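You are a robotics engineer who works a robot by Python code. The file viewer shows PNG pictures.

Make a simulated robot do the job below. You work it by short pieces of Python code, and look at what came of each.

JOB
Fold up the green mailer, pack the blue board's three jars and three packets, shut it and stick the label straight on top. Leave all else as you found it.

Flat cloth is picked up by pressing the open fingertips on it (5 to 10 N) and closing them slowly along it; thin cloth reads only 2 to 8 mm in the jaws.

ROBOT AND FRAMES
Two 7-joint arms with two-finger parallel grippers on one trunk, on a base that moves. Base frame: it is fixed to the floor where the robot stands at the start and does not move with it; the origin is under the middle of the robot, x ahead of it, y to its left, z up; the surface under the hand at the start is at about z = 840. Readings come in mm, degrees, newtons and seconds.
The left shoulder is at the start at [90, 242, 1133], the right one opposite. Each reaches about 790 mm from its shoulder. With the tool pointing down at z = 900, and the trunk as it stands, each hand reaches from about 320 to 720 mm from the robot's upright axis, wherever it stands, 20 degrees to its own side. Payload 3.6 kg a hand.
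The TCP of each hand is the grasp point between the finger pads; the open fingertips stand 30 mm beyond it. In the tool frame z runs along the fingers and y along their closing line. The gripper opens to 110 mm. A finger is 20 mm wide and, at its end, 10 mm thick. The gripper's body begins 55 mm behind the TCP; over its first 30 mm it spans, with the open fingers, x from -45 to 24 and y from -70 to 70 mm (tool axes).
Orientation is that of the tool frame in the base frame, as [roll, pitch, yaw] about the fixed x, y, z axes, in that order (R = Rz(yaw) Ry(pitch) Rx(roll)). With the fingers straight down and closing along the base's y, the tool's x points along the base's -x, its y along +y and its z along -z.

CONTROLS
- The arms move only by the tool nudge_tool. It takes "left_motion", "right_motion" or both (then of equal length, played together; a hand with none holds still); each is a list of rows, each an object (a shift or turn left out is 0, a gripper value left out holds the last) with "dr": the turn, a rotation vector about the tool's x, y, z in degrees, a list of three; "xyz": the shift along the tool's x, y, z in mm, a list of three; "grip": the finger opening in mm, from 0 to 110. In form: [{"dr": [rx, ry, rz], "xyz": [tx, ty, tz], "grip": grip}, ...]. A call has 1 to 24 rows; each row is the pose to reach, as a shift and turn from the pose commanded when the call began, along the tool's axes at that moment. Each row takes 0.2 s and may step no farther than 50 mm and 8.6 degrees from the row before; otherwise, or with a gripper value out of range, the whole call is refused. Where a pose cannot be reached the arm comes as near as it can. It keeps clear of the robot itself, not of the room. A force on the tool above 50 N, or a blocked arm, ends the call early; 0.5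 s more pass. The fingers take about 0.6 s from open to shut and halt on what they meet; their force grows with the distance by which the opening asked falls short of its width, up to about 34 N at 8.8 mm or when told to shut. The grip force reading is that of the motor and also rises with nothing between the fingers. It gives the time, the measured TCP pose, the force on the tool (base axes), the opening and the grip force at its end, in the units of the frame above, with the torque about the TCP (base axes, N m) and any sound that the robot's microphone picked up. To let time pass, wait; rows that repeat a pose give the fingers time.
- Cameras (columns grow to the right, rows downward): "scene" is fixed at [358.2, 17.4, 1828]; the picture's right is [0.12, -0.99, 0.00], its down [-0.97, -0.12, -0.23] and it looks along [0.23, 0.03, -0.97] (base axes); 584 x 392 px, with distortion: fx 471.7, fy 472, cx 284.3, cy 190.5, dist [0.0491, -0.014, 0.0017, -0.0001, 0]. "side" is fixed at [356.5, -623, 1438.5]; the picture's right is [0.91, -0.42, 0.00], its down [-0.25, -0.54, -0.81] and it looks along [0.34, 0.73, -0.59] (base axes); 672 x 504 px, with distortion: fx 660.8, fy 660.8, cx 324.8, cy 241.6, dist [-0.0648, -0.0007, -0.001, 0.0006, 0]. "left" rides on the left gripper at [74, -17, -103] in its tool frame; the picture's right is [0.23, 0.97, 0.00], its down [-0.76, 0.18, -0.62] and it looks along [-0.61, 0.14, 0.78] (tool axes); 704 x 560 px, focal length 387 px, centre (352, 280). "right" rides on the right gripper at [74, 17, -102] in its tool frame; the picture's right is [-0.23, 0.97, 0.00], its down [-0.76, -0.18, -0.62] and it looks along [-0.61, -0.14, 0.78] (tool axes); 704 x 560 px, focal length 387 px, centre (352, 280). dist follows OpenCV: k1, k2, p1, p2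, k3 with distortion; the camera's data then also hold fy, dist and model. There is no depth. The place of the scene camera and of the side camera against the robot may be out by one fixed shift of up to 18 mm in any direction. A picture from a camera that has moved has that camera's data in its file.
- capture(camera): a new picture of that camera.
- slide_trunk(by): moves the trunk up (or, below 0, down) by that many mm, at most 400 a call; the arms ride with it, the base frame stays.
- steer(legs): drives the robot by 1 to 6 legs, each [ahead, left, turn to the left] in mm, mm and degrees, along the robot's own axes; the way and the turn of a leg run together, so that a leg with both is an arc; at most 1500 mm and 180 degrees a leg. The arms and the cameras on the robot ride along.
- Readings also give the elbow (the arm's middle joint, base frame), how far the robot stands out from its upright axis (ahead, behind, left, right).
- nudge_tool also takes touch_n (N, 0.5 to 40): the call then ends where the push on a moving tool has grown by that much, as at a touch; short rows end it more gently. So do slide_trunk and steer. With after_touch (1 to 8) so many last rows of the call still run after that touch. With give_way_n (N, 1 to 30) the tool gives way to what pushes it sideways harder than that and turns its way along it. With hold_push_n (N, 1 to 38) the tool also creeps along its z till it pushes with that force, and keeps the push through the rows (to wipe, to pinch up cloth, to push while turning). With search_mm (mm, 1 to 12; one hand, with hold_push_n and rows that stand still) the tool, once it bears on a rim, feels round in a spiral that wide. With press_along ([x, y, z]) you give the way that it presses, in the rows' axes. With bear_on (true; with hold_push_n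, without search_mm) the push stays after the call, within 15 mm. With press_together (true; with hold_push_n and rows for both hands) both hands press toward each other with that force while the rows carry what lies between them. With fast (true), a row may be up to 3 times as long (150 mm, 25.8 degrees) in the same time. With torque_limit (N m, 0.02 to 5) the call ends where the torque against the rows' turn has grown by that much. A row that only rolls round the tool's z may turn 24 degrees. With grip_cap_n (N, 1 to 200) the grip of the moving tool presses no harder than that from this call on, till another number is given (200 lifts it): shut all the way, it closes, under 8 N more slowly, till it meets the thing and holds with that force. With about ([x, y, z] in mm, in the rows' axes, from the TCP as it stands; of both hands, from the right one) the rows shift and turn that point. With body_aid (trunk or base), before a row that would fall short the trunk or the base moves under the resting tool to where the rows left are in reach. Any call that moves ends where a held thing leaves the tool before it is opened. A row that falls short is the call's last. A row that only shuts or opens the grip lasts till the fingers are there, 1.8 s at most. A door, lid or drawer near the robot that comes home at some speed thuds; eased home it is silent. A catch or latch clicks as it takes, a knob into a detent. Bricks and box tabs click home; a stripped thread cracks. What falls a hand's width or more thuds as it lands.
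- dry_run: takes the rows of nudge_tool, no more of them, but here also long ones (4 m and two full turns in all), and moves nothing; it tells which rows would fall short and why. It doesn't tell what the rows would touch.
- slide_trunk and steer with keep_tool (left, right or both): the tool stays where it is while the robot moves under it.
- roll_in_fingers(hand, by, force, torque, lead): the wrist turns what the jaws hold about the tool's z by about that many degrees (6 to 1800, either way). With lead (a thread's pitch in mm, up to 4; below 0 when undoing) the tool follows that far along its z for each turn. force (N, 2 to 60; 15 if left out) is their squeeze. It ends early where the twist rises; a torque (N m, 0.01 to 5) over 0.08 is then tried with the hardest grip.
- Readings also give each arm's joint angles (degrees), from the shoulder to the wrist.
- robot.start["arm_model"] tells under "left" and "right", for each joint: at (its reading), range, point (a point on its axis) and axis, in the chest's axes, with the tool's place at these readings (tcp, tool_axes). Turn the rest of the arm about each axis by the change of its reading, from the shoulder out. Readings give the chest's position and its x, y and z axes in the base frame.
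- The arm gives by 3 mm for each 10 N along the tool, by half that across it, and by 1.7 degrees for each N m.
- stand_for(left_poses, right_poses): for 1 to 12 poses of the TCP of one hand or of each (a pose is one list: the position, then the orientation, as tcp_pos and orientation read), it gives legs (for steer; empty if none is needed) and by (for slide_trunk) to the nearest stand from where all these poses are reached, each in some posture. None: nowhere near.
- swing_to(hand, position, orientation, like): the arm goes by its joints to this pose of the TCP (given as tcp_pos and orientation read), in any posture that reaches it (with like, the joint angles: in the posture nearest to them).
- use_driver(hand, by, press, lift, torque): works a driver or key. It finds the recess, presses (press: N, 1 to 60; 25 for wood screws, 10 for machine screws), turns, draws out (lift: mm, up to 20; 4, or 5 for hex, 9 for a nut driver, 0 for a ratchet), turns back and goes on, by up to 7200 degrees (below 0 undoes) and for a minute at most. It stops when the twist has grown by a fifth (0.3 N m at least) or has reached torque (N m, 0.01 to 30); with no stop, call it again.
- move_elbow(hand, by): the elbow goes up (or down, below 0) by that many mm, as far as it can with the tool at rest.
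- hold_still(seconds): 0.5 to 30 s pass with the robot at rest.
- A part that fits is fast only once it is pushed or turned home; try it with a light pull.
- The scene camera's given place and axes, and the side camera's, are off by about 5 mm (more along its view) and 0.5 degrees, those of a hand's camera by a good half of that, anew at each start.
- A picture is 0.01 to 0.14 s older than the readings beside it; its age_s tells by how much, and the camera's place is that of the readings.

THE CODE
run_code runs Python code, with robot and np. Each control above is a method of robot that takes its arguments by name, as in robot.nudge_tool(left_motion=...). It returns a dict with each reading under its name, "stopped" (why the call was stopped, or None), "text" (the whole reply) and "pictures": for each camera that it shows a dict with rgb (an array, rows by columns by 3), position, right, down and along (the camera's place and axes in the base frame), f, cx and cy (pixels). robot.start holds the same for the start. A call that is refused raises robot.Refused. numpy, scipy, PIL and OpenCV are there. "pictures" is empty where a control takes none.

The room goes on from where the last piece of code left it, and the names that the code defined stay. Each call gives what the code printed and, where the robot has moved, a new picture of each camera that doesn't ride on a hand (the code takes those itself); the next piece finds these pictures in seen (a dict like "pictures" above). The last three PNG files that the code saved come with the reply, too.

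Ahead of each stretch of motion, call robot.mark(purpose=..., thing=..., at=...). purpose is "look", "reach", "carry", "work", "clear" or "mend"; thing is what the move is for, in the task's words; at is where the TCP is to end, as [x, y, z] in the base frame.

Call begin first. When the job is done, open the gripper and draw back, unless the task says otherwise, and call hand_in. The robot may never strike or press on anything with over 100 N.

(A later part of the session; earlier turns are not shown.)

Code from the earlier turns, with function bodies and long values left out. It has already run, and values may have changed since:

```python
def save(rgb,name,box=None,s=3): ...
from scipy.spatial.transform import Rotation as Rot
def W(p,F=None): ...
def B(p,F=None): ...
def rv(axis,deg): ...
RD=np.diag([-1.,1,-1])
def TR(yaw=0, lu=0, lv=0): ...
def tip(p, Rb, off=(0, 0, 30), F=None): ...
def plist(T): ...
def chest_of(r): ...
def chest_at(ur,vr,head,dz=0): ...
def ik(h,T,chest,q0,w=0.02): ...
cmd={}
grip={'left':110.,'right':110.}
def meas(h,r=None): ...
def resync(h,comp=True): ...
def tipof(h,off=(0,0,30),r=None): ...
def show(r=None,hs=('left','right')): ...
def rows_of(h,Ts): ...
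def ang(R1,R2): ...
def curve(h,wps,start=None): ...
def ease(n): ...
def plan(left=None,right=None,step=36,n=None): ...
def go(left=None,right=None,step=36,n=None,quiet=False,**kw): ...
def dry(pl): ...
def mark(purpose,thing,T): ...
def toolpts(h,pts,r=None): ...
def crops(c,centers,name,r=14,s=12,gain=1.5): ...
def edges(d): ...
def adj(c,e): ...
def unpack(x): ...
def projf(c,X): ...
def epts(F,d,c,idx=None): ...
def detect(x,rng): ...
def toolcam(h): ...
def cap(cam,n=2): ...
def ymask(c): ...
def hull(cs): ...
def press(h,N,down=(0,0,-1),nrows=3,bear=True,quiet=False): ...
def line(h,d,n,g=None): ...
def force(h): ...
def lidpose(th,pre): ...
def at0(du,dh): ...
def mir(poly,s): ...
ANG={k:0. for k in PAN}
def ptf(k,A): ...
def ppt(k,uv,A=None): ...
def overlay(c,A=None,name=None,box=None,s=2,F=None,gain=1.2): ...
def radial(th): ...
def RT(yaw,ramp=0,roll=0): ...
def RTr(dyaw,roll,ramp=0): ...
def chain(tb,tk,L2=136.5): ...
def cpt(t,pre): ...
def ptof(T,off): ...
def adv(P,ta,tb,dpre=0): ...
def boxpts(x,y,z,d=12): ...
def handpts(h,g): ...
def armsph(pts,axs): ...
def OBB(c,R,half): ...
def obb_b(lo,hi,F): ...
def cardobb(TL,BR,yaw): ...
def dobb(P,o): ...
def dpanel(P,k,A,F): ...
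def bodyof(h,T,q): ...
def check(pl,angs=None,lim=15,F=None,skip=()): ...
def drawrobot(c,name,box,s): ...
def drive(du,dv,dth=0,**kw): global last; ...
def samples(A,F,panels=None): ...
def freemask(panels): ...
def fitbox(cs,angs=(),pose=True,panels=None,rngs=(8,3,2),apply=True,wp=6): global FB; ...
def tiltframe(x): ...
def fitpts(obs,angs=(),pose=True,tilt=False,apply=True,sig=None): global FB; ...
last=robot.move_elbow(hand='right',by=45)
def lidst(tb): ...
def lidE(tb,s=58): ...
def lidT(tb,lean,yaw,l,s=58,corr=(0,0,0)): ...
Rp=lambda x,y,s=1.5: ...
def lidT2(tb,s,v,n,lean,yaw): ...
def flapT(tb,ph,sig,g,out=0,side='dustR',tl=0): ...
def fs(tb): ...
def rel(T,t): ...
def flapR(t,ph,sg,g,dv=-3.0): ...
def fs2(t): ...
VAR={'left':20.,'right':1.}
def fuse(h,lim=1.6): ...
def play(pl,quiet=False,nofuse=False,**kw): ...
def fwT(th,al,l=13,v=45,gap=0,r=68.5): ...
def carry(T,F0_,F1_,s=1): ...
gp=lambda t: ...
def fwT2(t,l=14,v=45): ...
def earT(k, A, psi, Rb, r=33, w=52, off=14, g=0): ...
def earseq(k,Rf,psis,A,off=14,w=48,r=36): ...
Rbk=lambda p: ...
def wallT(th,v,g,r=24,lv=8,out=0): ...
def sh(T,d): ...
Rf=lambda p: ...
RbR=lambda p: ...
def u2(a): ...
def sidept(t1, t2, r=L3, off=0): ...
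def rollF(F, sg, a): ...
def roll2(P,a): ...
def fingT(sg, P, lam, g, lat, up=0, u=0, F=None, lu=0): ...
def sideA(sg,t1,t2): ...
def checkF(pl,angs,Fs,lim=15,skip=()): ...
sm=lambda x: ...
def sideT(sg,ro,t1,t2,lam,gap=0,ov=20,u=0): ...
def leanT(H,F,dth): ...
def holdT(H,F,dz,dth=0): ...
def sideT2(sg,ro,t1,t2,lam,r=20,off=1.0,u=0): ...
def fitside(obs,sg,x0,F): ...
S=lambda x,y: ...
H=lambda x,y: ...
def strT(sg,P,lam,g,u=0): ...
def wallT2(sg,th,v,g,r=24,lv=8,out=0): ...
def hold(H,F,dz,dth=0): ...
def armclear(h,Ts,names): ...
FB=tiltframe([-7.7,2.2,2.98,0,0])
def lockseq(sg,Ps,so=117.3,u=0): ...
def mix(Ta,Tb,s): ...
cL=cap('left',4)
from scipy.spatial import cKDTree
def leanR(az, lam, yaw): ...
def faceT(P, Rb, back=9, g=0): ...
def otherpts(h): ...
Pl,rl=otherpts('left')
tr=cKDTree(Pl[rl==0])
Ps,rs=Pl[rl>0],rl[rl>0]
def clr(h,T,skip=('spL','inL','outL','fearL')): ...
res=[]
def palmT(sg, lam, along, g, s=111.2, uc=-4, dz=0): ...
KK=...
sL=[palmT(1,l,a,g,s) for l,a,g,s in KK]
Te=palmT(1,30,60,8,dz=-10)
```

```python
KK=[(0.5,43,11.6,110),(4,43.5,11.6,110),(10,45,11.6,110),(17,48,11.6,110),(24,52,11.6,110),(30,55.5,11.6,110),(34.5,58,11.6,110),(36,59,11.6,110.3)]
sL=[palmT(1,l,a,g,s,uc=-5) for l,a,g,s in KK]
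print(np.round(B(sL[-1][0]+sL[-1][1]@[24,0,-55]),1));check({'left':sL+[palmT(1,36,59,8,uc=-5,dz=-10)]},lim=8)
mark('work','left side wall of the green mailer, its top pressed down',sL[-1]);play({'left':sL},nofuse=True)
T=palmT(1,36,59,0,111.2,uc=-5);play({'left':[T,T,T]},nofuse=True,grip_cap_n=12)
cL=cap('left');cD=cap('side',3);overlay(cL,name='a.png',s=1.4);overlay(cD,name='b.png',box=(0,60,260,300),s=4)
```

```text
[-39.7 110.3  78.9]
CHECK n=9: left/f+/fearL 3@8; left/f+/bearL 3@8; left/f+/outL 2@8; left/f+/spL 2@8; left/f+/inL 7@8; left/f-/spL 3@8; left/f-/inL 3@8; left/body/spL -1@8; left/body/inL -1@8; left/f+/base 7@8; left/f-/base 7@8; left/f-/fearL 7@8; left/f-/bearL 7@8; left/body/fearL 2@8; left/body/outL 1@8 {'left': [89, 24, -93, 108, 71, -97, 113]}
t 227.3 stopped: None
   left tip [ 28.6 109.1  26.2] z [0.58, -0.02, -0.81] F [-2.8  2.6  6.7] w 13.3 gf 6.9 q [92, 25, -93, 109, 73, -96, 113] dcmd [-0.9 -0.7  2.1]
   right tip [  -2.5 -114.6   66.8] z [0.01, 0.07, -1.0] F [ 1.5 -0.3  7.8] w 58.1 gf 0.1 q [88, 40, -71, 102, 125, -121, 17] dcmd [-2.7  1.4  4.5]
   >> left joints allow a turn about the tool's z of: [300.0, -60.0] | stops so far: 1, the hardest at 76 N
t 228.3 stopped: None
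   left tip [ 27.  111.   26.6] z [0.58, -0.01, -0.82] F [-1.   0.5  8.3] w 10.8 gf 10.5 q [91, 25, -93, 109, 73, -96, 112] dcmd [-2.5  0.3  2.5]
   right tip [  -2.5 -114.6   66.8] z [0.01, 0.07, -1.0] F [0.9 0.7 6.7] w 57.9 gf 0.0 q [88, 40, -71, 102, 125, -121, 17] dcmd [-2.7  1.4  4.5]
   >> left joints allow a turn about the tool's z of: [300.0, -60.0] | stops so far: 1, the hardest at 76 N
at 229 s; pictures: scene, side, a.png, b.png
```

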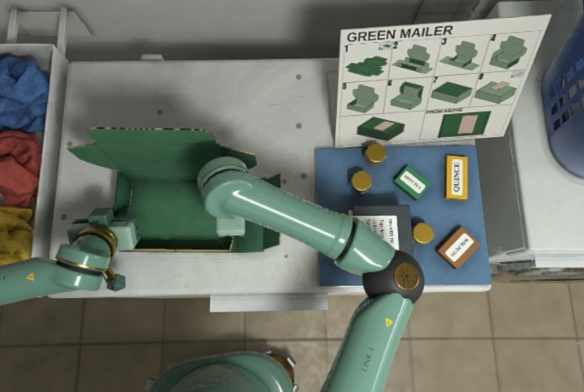

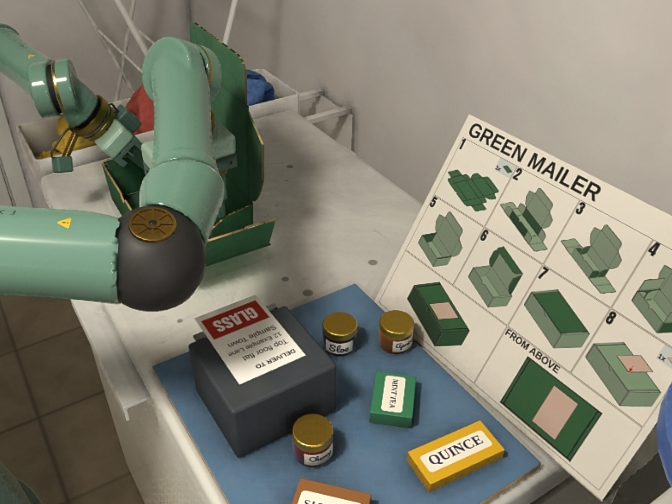

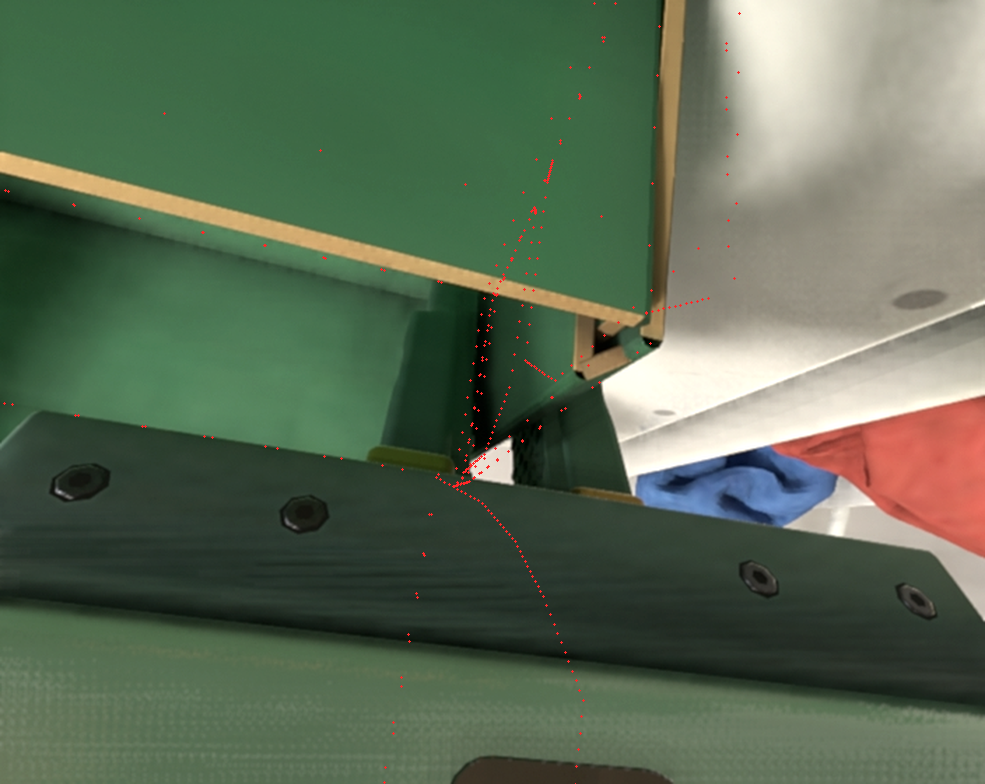

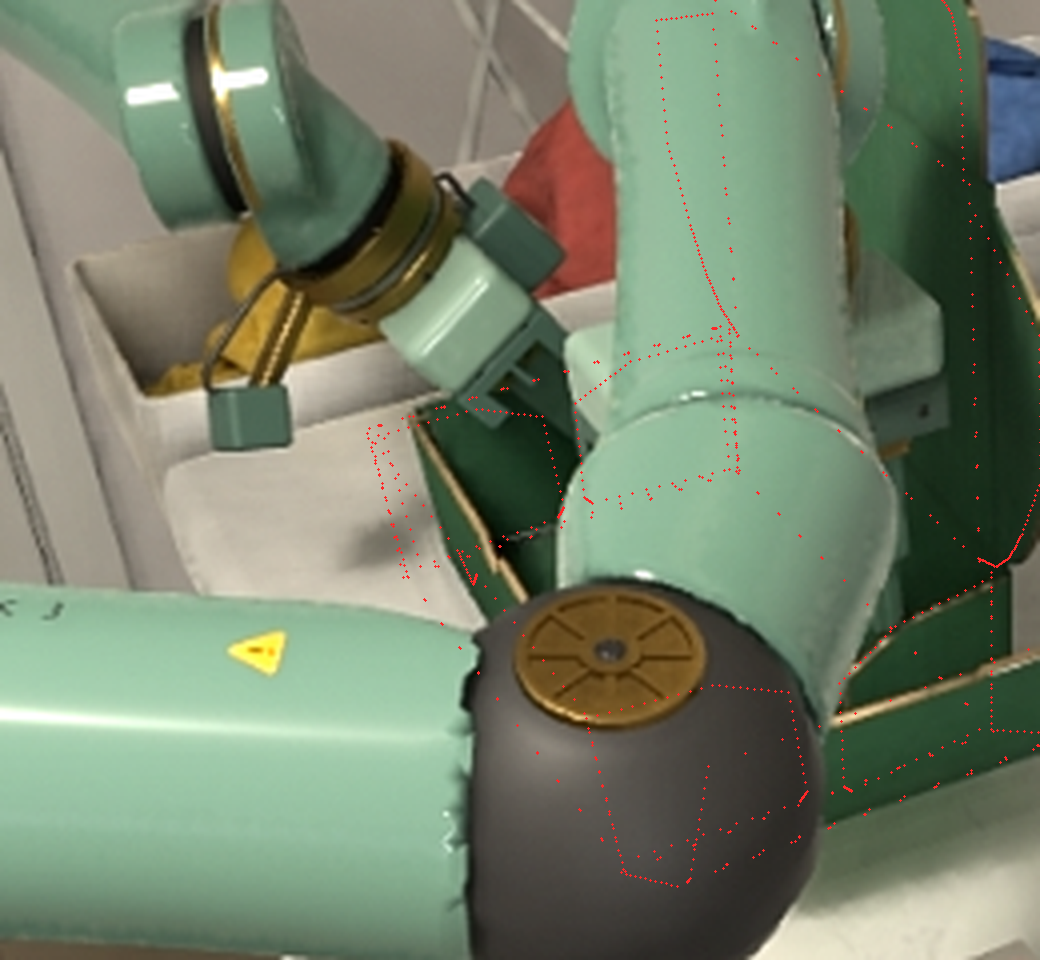

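```python
cS=cap('scene',4);cR=cap('right');Fold=FB
FB=tiltframe([0,-1,-2.3,0,0])
fitbox([cS,cD],angs=('lid','back','front','outR'),panels=['base','front','back','lid','tuck','dustL','dustR','outR','inR'],rngs=(10,5,2,2),wp=12)
overlay(cL,name='a.png',s=1.4);overlay(cR,name='b.png',s=1.4);overlay(cS,name='c.png',box=(50,70,300,290),s=4);show()
print(Rot.from_matrix(FB[1].T@meas('left')[1]@RD.T).as_euler('ZYX',degrees=True))
```

```text
fit [77, 54] d [2.9 2.7 0.7] centre [3.  1.6] yaw -1.58 {'lid': np.float64(1.3), 'back': np.float64(85.9), 'front': np.float64(87.5), 'outR': np.float64(29.2)} rms 0.68
t 228.3 stopped: None
   left tip [  7.6 111.7  26.6] z [0.58, 0.02, -0.82] F [-1.1  0.4  8.3] w 10.8 gf 10.5 q [91, 25, -93, 109, 73, -96, 112] dcmd [-2.5  0.1  2.5]
   right tip [  -6.9 -115.4   66.8] z [0.0, 0.07, -1.0] F [0.9 0.7 6.7] w 57.9 gf 0.0 q [88, 40, -71, 102, 125, -121, 17] dcmd [-2.8  1.2  4.5]
   >> left joints allow a turn about the tool's z of: [300.0, -60.0] | stops so far: 1, the hardest at 76 N
[  3.5 -35.4  -0.7]
at 229 s; pictures: a.png, b.png, c.png
```

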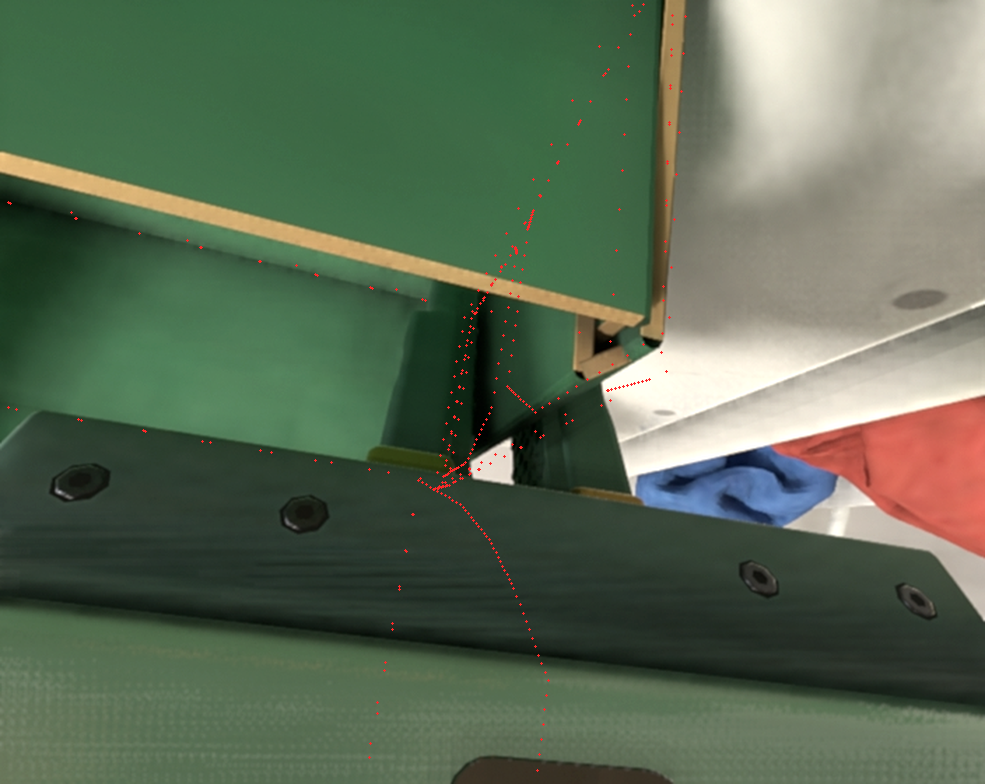

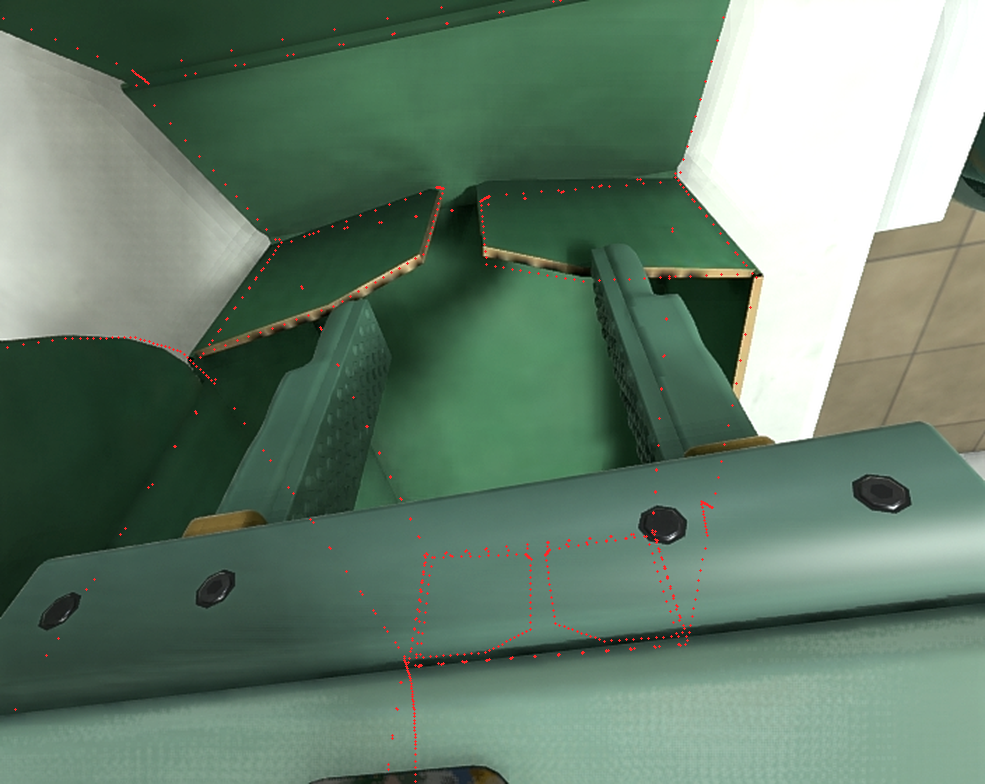

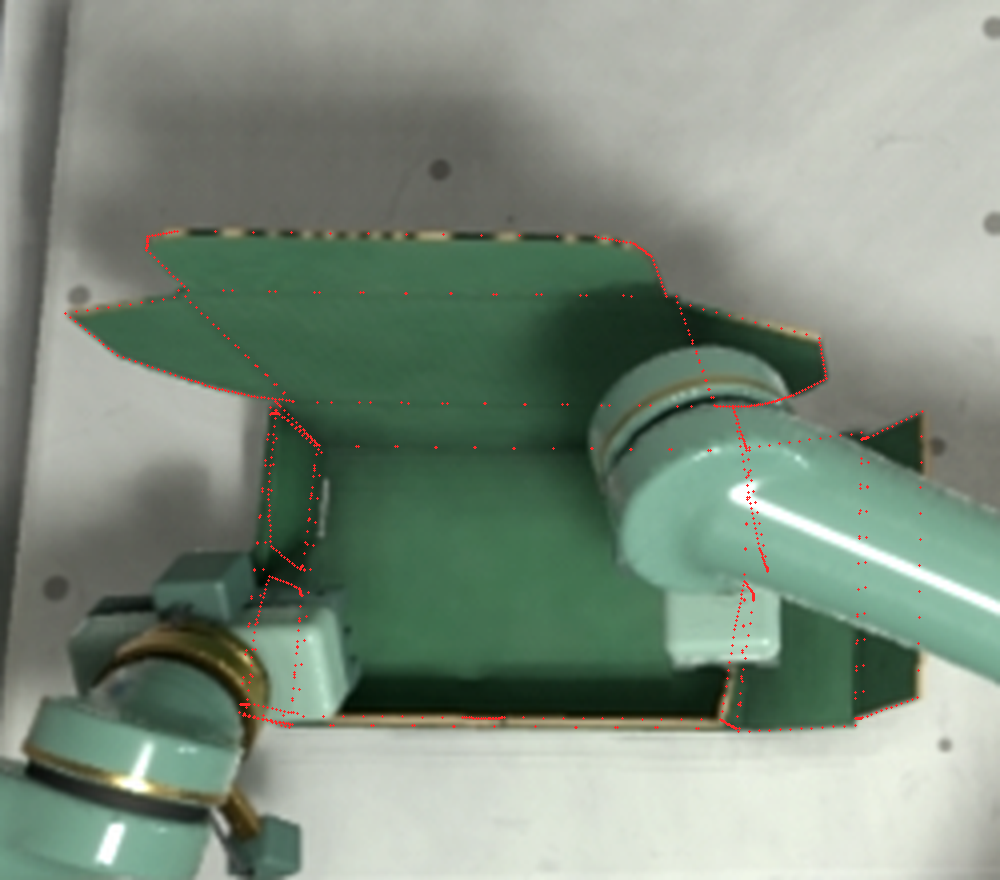

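```python
def yawT(T,d,P):
    Rr=rv([0,0,1],d);p=W(P);return (p+Rr@(T[0]-p),Rr@T[1])
T1=yawT(cmd['left'],-1.8,[-9,111,50]);T2=yawT(cmd['left'],-3.6,[-9,111,50])
sL=[(T1[0]-[0,0,1],T1[1],0),(T2[0]-[0,0,2],T2[1],0)]+[(T2[0]-[0,0,z],T2[1],0) for z in (4,7,10,13,15,17,17,17)]
mark('work','left side wall of the green mailer, its top pressed down',sL[-1]);play({'left':sL},nofuse=True,touch_n=26)
cL=cap('left');cD=cap('side',3);cS=cap('scene',4);save(cL['rgb'],'a.png',s=1.4);save(np.clip(cS['rgb']*1.6,0,255).astype(np.uint8),'b.png',box=(100,160,170,260),s=9)
```

```text
t 230.9 stopped: None
   left tip [  9.2 112.6  17.5] z [0.59, 0.0, -0.8] F [-1.6  0.4 20.6] w 9.0 gf 12.2 q [90, 26, -93, 109, 69, -93, 109] dcmd [-1.4  1.8 10.1]
   right tip [  -7.1 -115.4   66.8] z [0.0, 0.07, -1.0] F [3.8 0.2 7.1] w 57.9 gf 0.0 q [88, 40, -71, 102, 125, -121, 17] dcmd [-3.   1.1  4.5]
   >> left joints allow a turn about the tool's z of: [300.0, -120.0] | stops so far: 1, the hardest at 76 N
at 231 s; pictures: scene, side, a.png, b.png
```

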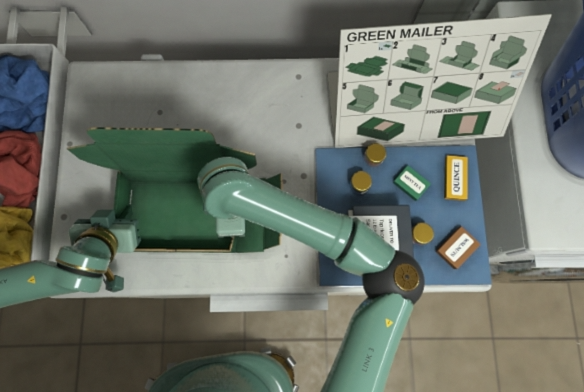

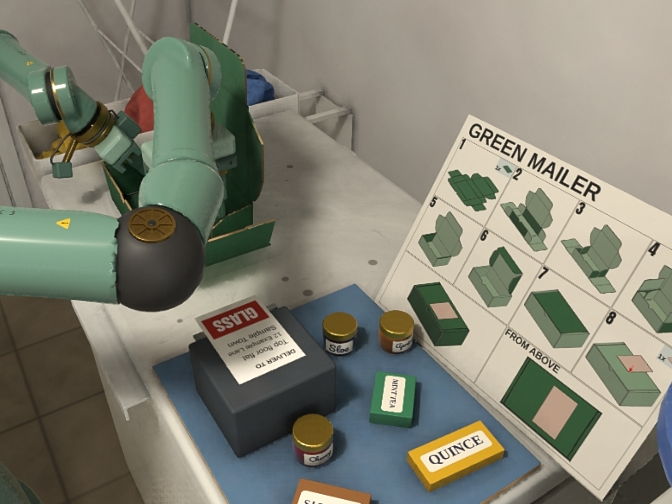

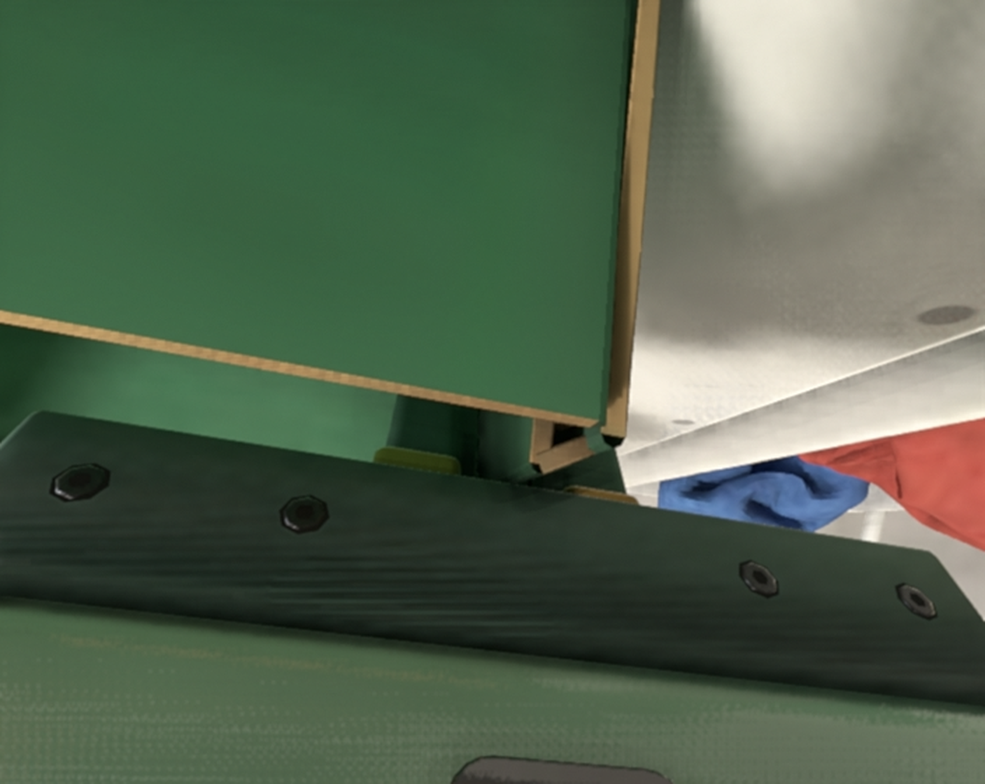

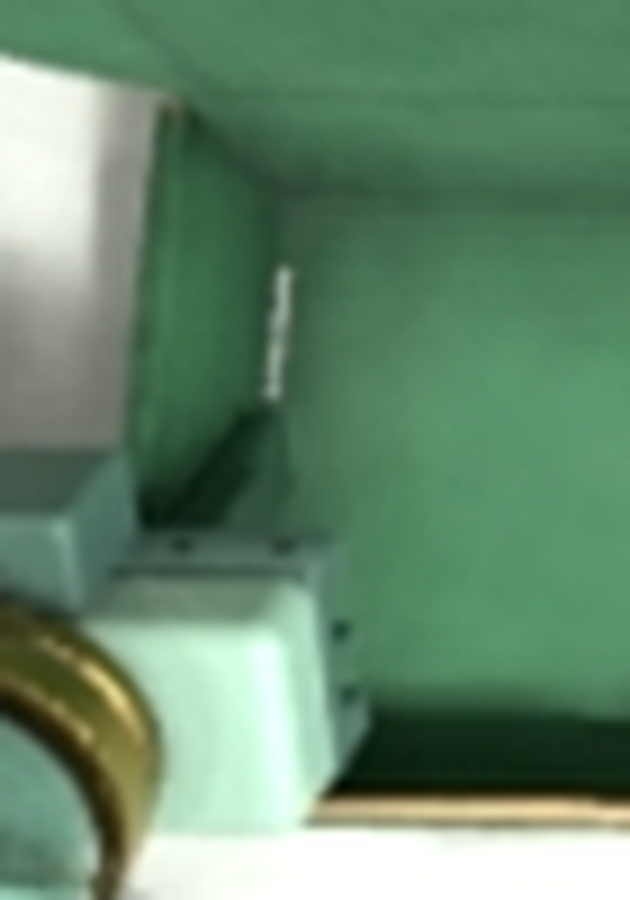

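```python
T=(cmd['left'][0],cmd['left'][1],0)
play({'left':[T,T,T]},nofuse=True,grip_cap_n=200)
c1=cap('left');save(np.clip(c1['rgb']*1.6,0,255).astype(np.uint8),'a.png',box=(330,230,490,370),s=6)
if 'sound' not in last['text'] and 'click' not in last['text']:
    sL=[(T[0]-[0,0,z],T[1],0) for z in (0,1.5,3,4.5,6,7,7,7)]
    play({'left':sL},nofuse=True,grip_cap_n=8)
cL=cap('left');cS=cap('scene',4);save(np.clip(cL['rgb']*1.6,0,255).astype(np.uint8),'b.png',box=(330,230,490,370),s=6);save(np.clip(cS['rgb']*1.6,0,255).astype(np.uint8),'c.png',box=(100,160,170,260),s=9)
```

```text
t 231.6 stopped: None
   left tip [  9.  112.6  17.1] z [0.59, -0.0, -0.81] F [-0.8  1.6 19.9] w 8.9 gf 11.2 q [90, 26, -93, 109, 70, -93, 108] dcmd [-1.4  1.8  9.8]
   right tip [  -7.1 -115.4   66.8] z [0.0, 0.07, -1.0] F [2.7 0.7 6.4] w 57.9 gf 0.0 q [88, 40, -71, 102, 125, -121, 17] dcmd [-3.   1.1  4.5]
   >> left joints allow a turn about the tool's z of: [300.0, -120.0] | stops so far: 1, the hardest at 76 N
t 233.3 stopped: None
   left tip [  8.3 112.2  12.7] z [0.58, -0.0, -0.82] F [ 0.5  0.3 28.7] w 9.3 gf 13.0 q [89, 26, -93, 109, 70, -93, 108] dcmd [-1.7  1.5 12.6]
   right tip [  -5.5 -116.5   65.5] z [0.0, 0.08, -1.0] F [3.1 0.4 6.7] w 57.9 gf 0.2 q [88, 40, -71, 102, 125, -121, 17] dcmd [-1.3  0.   3.2]
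   >> left joints allow a turn about the tool's z of: [300.0, -120.0] | heard: click, click | stops so far: 1, the hardest at 76 N
at 233 s; pictures: scene, side, a.png, b.png, c.png
```

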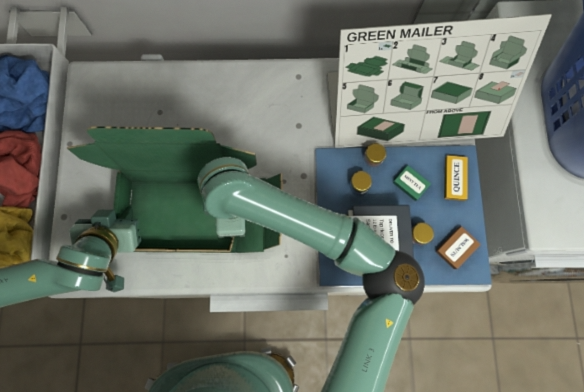

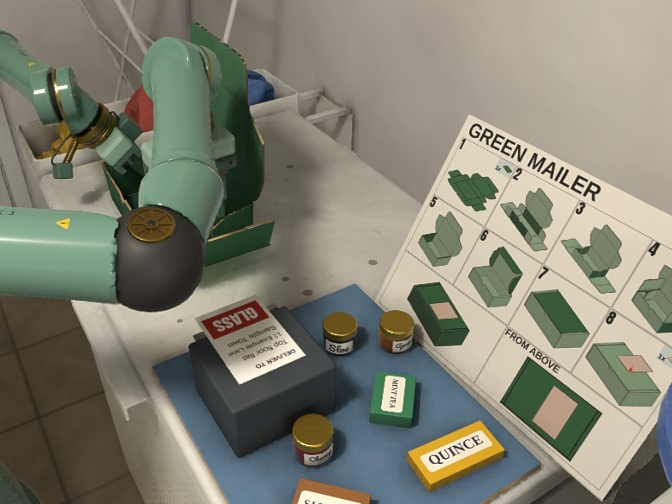

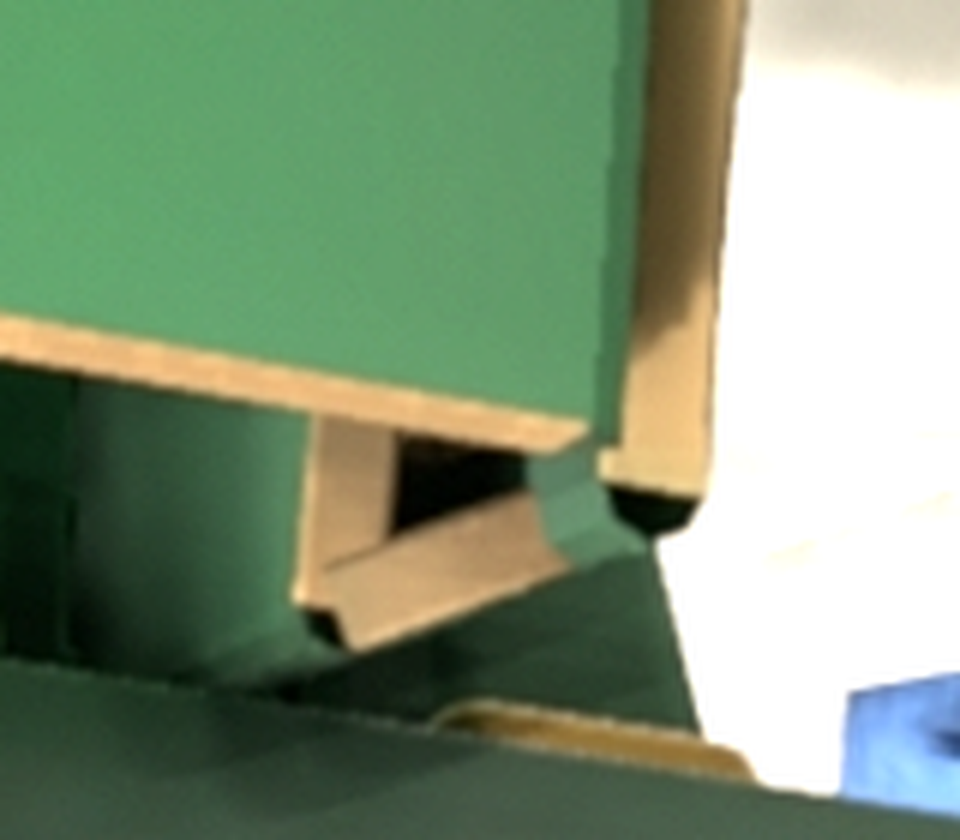

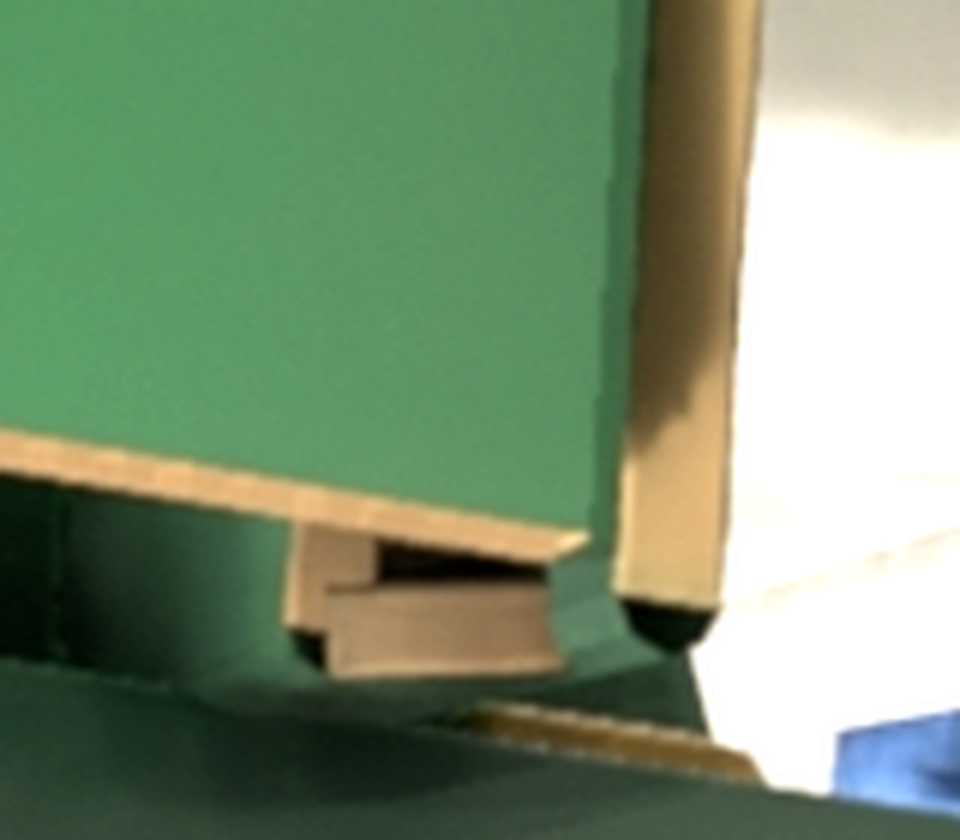

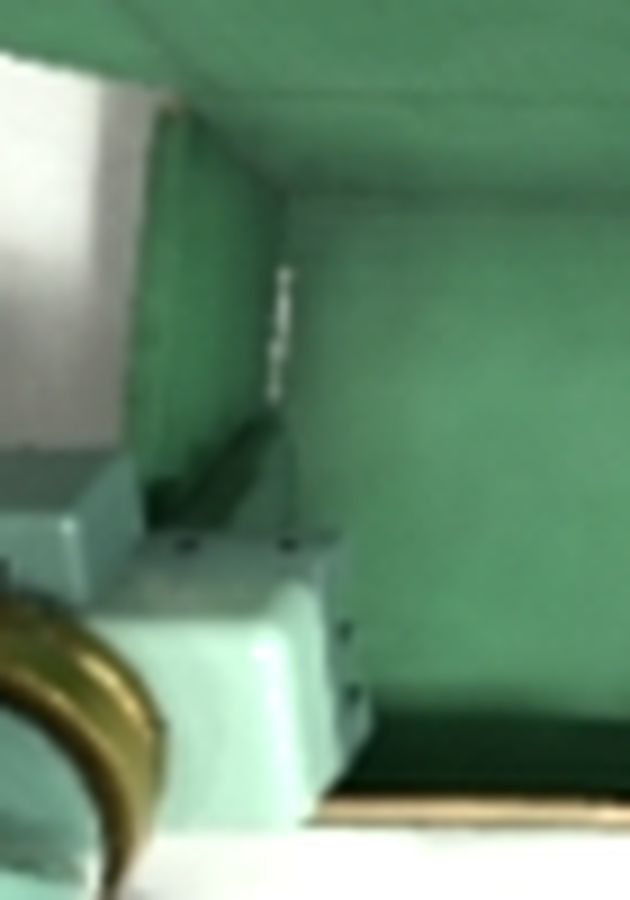

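```python
ANG.update(sideA(1,90,180));sg=-1;ANG.update(outR=29,spR=12,inR=24)
TLh=(cmd['left'][0]+[0,0,7],cmd['left'][1],0)
Te=sideT2(sg,0,29,36,30,12,17)
wl=[(*tip([-4,-122,92],TR(84,0,-6)),48),(*tip([-3,-165,122],TR(55,0,-15)),25),(*tip([0,-228,122],TR(15,0,-26)),3),(*tip([0,-239,96],TR(2,0,-29)),0),Te]
sR=plan(right=wl,step=28)['right'];n=len(sR)
print(n,[np.round(B(T[0]+T[1][:,2]*30))[1:].tolist() for T in sR])
check({'right':sR},lim=25);dry({'right':sR});armclear('right',sR,['label','stand','sloe'])
```

```text
24 [[-117.0, 67.0], [-119.0, 79.0], [-122.0, 92.0], [-126.0, 99.0], [-132.0, 106.0], [-139.0, 112.0], [-147.0, 117.0], [-155.0, 120.0], [-163.0, 122.0], [-170.0, 122.0], [-178.0, 122.0], [-186.0, 122.0], [-195.0, 122.0], [-203.0, 122.0], [-210.0, 122.0], [-217.0, 122.0], [-224.0, 122.0], [-229.0, 122.0], [-235.0, 115.0], [-239.0, 103.0], [-238.0, 88.0], [-227.0, 66.0], [-214.0, 46.0], [-208.0, 37.0]]
CHECK n=24: right/f+/fearR 1@0; right/f-/bearR 2@0; right/body/dustR 14@5; right/body/lid 22@3; right/body/tuck 24@3; right/f-/inR 16@11; right/f+/inR 10@23; right/body/label 5@22; right/f+/outR 23@23; right/f+/spR 18@23 {'right': [80, 66, -73, 102, 128, -82, 63]}
DRY: every row is in reach
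right ['label', 'stand', 'sloe'] [ 50  60 103] end [50, 60, 103] elbow [-238.3 -488.9  234.3]
at 233 s; pictures: scene, side
```

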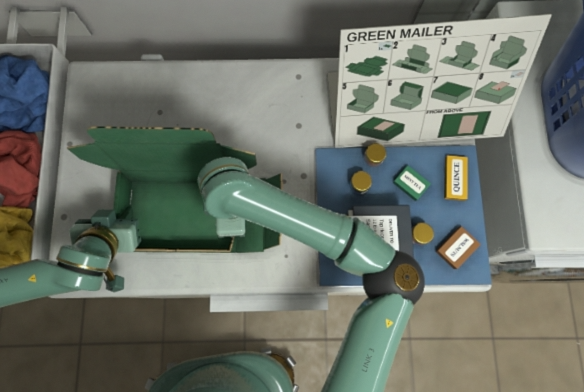

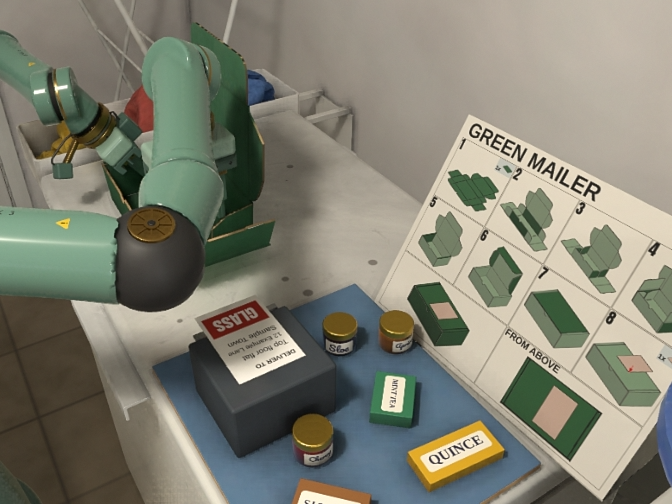

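```python
Te=sideT2(sg,0,29,46,21,16,19,u=12)
wl=[(*tip([-4,-122,92],TR(84,0,-6)),48),(*tip([0,-165,122],TR(55,0,-13)),25),(*tip([10,-226,122],TR(15,0,-19)),3),(*tip([12,-232,96],TR(2,0,-21)),0),Te]
sR=plan(right=wl,step=30)['right'];n=len(sR)
print(n,[np.round(B(T[0]+T[1][:,2]*30))[1:].tolist() for T in sR])
check({'right':sR},lim=25);dry({'right':sR});armclear('right',sR,['label','stand','sloe'])
```

```text
21 [[-117.0, 68.0], [-119.0, 81.0], [-123.0, 93.0], [-128.0, 102.0], [-136.0, 109.0], [-145.0, 115.0], [-154.0, 120.0], [-162.0, 122.0], [-171.0, 122.0], [-180.0, 122.0], [-190.0, 122.0], [-199.0, 122.0], [-208.0, 122.0], [-216.0, 122.0], [-223.0, 122.0], [-227.0, 122.0], [-230.0, 113.0], [-232.0, 99.0], [-227.0, 78.0], [-216.0, 56.0], [-211.0, 46.0]]
CHECK n=21: right/f+/fearR 1@0; right/f-/bearR 2@0; right/body/dustR 12@5; right/body/lid 21@3; right/body/tuck 24@3; right/f-/inR 17@10; right/f+/inR 3@20; right/f+/spR 23@20; right/body/label 23@20 {'right': [87, 62, -76, 101, 125, -92, 73]}
DRY: every row is in reach
right ['label', 'stand', 'sloe'] [ 77  84 126] end [77, 87, 126] elbow [-215.6 -472.9  244. ]
at 233 s; pictures: scene, side
```

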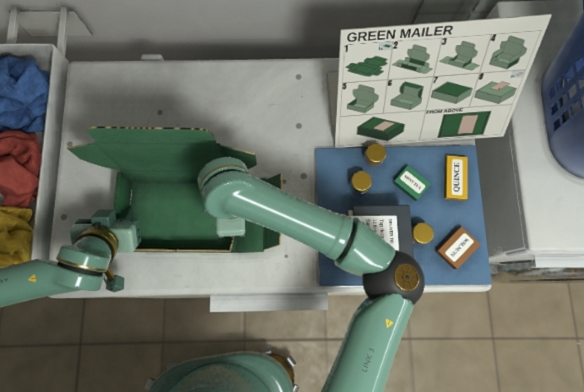

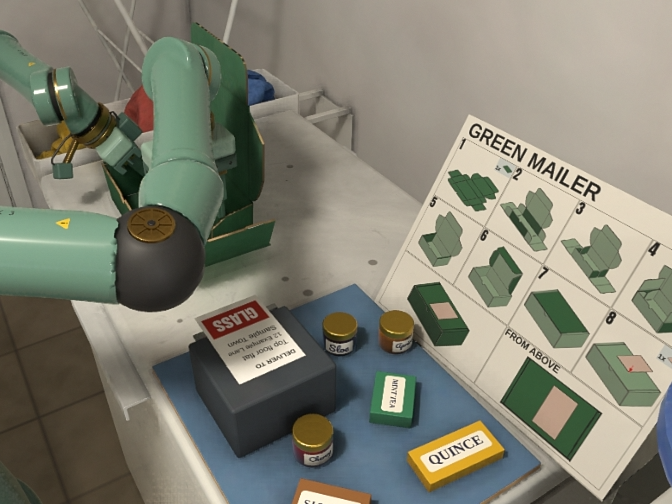

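```python
sL=[mix((cmd['left'][0],cmd['left'][1],0),TLh,min(1,(i+1)/3)) for i in range(n)]
mark('reach','right side flap of the green mailer',sR[-1]);play({'left':sL,'right':sR},nofuse=True);VAR['right']=3;fuse('right')
cR=cap('right');cL=cap('left');cD=cap('side',3);cS=cap('scene',4);ANG.update(fearR=79,bearR=79)
fitbox([cS,cD],angs=('lid','back','front','outR'),panels=['base','front','back','lid','tuck','dustL','dustR','outR','inR'],rngs=(8,4,2))
overlay(cR,name='a.png',s=1.4);overlay(cL,name='b.png',s=1.4);overlay(cS,name='c.png',box=(50,70,300,290),s=4)
```

```text
t 238.5 stopped: None
   left tip [  8.4 112.1  12.7] z [0.58, -0.0, -0.82] F [-2.7  0.7 12.7] w 9.1 gf 12.3 q [89, 26, -93, 109, 70, -93, 108] dcmd [-1.6  1.4  5.6]
   right tip [  10.2 -211.3   47.1] z [0.01, 0.36, -0.93] F [-0.4  0.2  0.2] w 0.0 gf 26.9 q [85, 62, -74, 102, 125, -92, 73] dcmd [-2.  -0.6  1.2]
   >> left joints allow a turn about the tool's z of: [300.0, -120.0] | right joints allow a turn about the tool's z of: [100.0, -280.0] | stops so far: 1, the hardest at 76 N
fit [89, 49] d [ 0.5 -0.4 -0.1] centre [3.5 1.2] yaw -1.68 {'lid': np.float64(0.4), 'back': np.float64(85.5), 'front': np.float64(87.5), 'outR': np.float64(30.2)} rms 0.57
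at 239 s; pictures: scene, side, a.png, b.png, c.png
```

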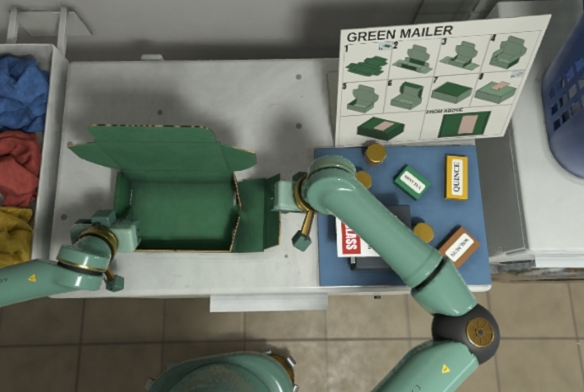

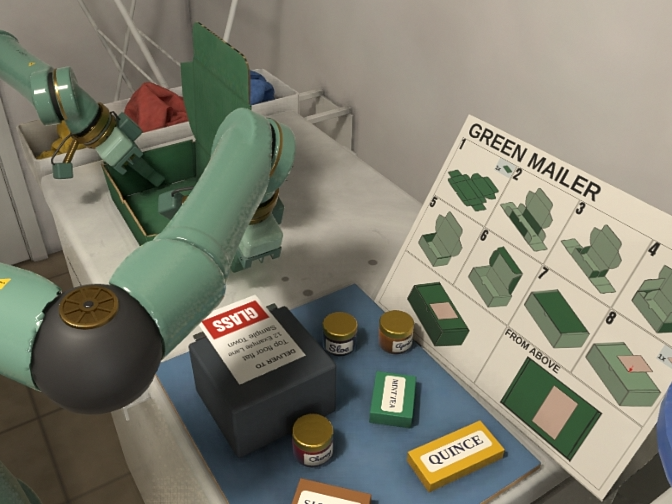

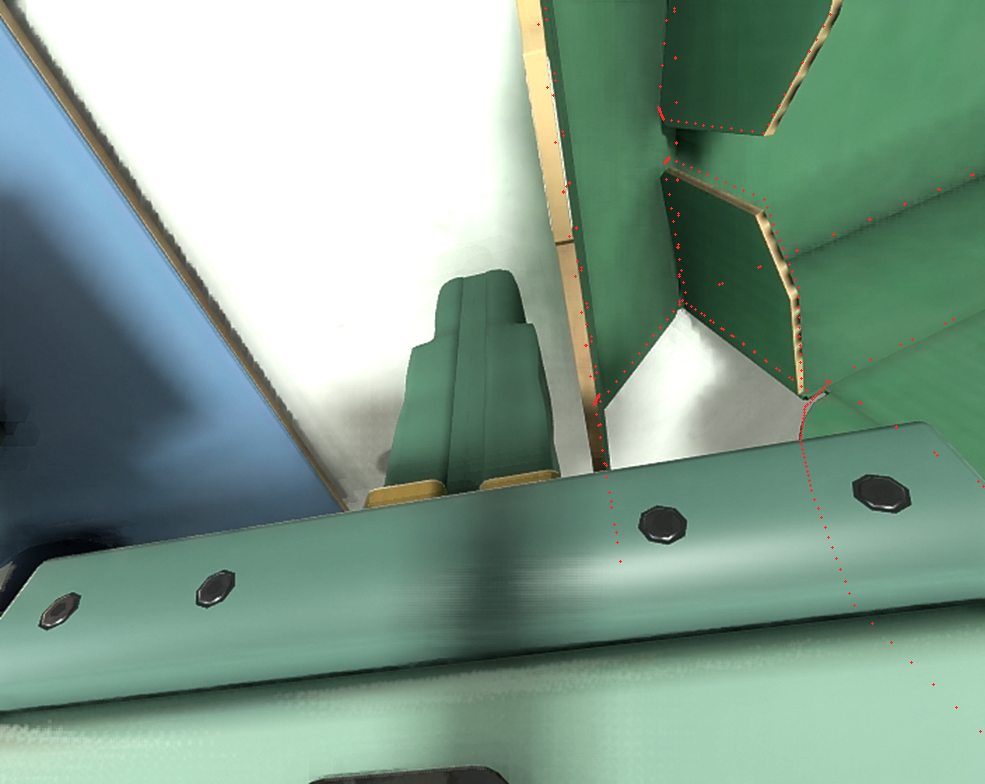

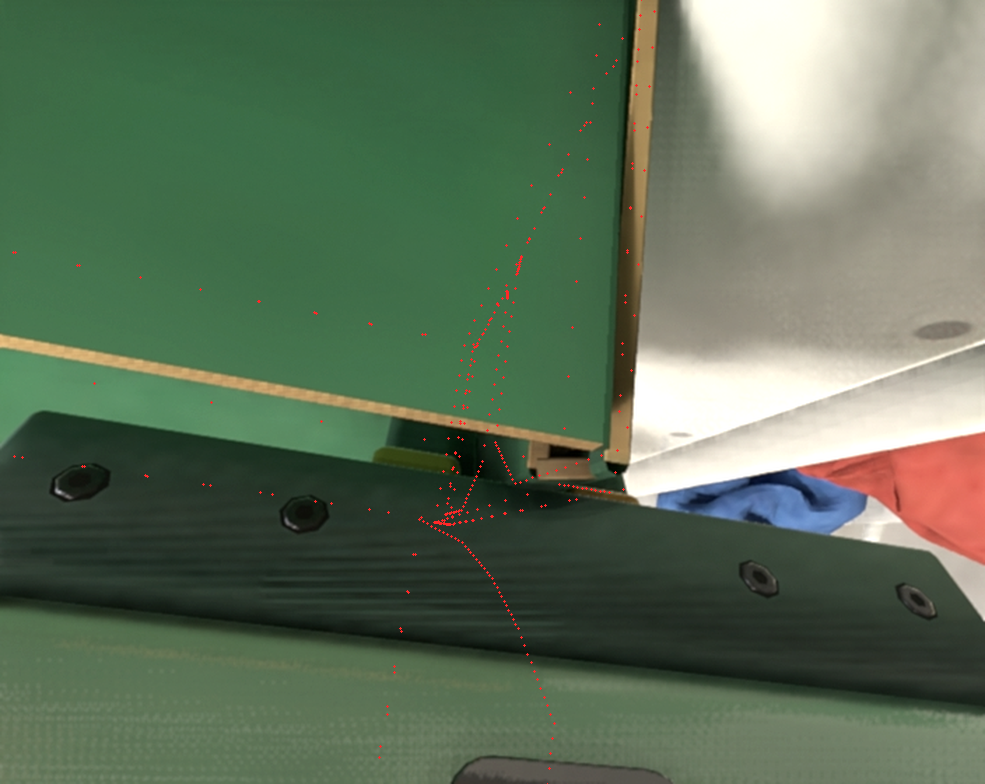

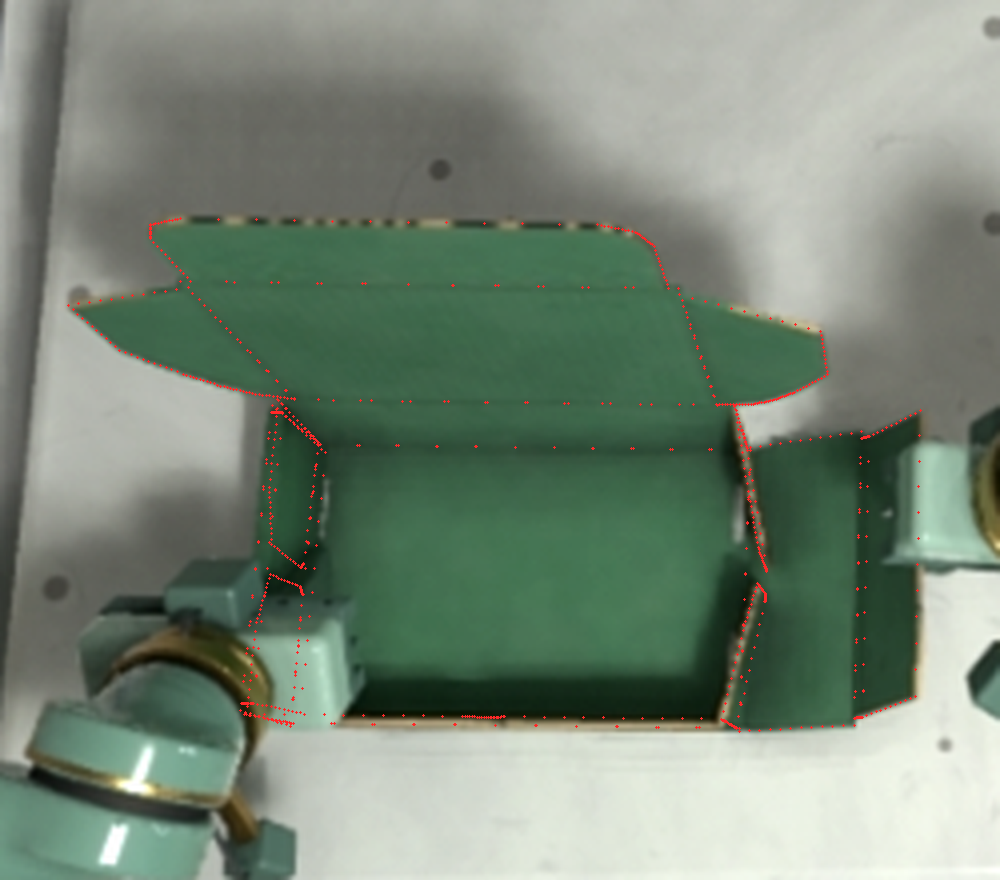

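```python
K=[(30,46,22,16,11,12),(31,46,24,16,4,11),(34,47,26,15,1,10),(39,48,28,14,1,9),(44,48,29,14,1,8),(49,48,30,14,1,7)]
sR=[sideT2(sg,0,t1,t2,lam,r,off,u) for t1,t2,lam,r,off,u in K]
check({'right':sR},angs=[sideA(sg,k[0],k[1]) for k in K],lim=22)
mark('work','right side wall of the green mailer',sR[-1]);play({'right':sR},nofuse=True,touch_n=13)
ANG.update(sideA(sg,49,48));ANG.update(fearR=85,bearR=85)
cR=cap('right');cS=cap('scene',4);overlay(cR,name='a.png',s=1.4);overlay(cS,name='c.png',box=(50,70,300,290),s=4)
```

```text
CHECK n=6: left/f+/base 5@0; left/f+/fearL 1@0; left/f+/bearL 1@0; left/f+/outL -1@0; left/f+/spL -0@0; left/f+/inL 5@0; left/f-/base 5@0; left/f-/fearL 1@0; left/f-/bearL 1@0; left/f-/outL 3@0; left/f-/spL -0@0; left/f-/inL 1@0; left/body/front 11@0; left/body/fearL 1@0; left/body/outL -1@0; left/body/spL -0@0; left/body/inL 1@0; right/f+/spR 11@5; right/f+/inR -0@5; right/f-/inR 10@5; right/f+/outR 16@5; right/f-/spR 12@5; right/f-/outR 17@5 {'right': [84, 61, -72, 102, 128, -86, 72]}
t 240.6 stopped: None
   left tip [  7.7 112.6  12.7] z [0.58, -0.0, -0.82] F [-2.4  1.3 12.6] w 9.1 gf 12.9 q [89, 26, -93, 109, 70, -93, 108] dcmd [-1.6  1.4  5.6]
   right tip [   5.8 -169.7   68. ] z [0.0, 0.5, -0.87] F [ 0.1 -1.   0.2] w 0.0 gf 26.4 q [84, 61, -72, 103, 128, -86, 72] dcmd [-1.3  0.1  0.3]
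   >> right joints allow a turn about the tool's z of: [110.0, -280.0] | stops so far: 1, the hardest at 76 N
at 241 s; pictures: scene, side, a.png, c.png
```

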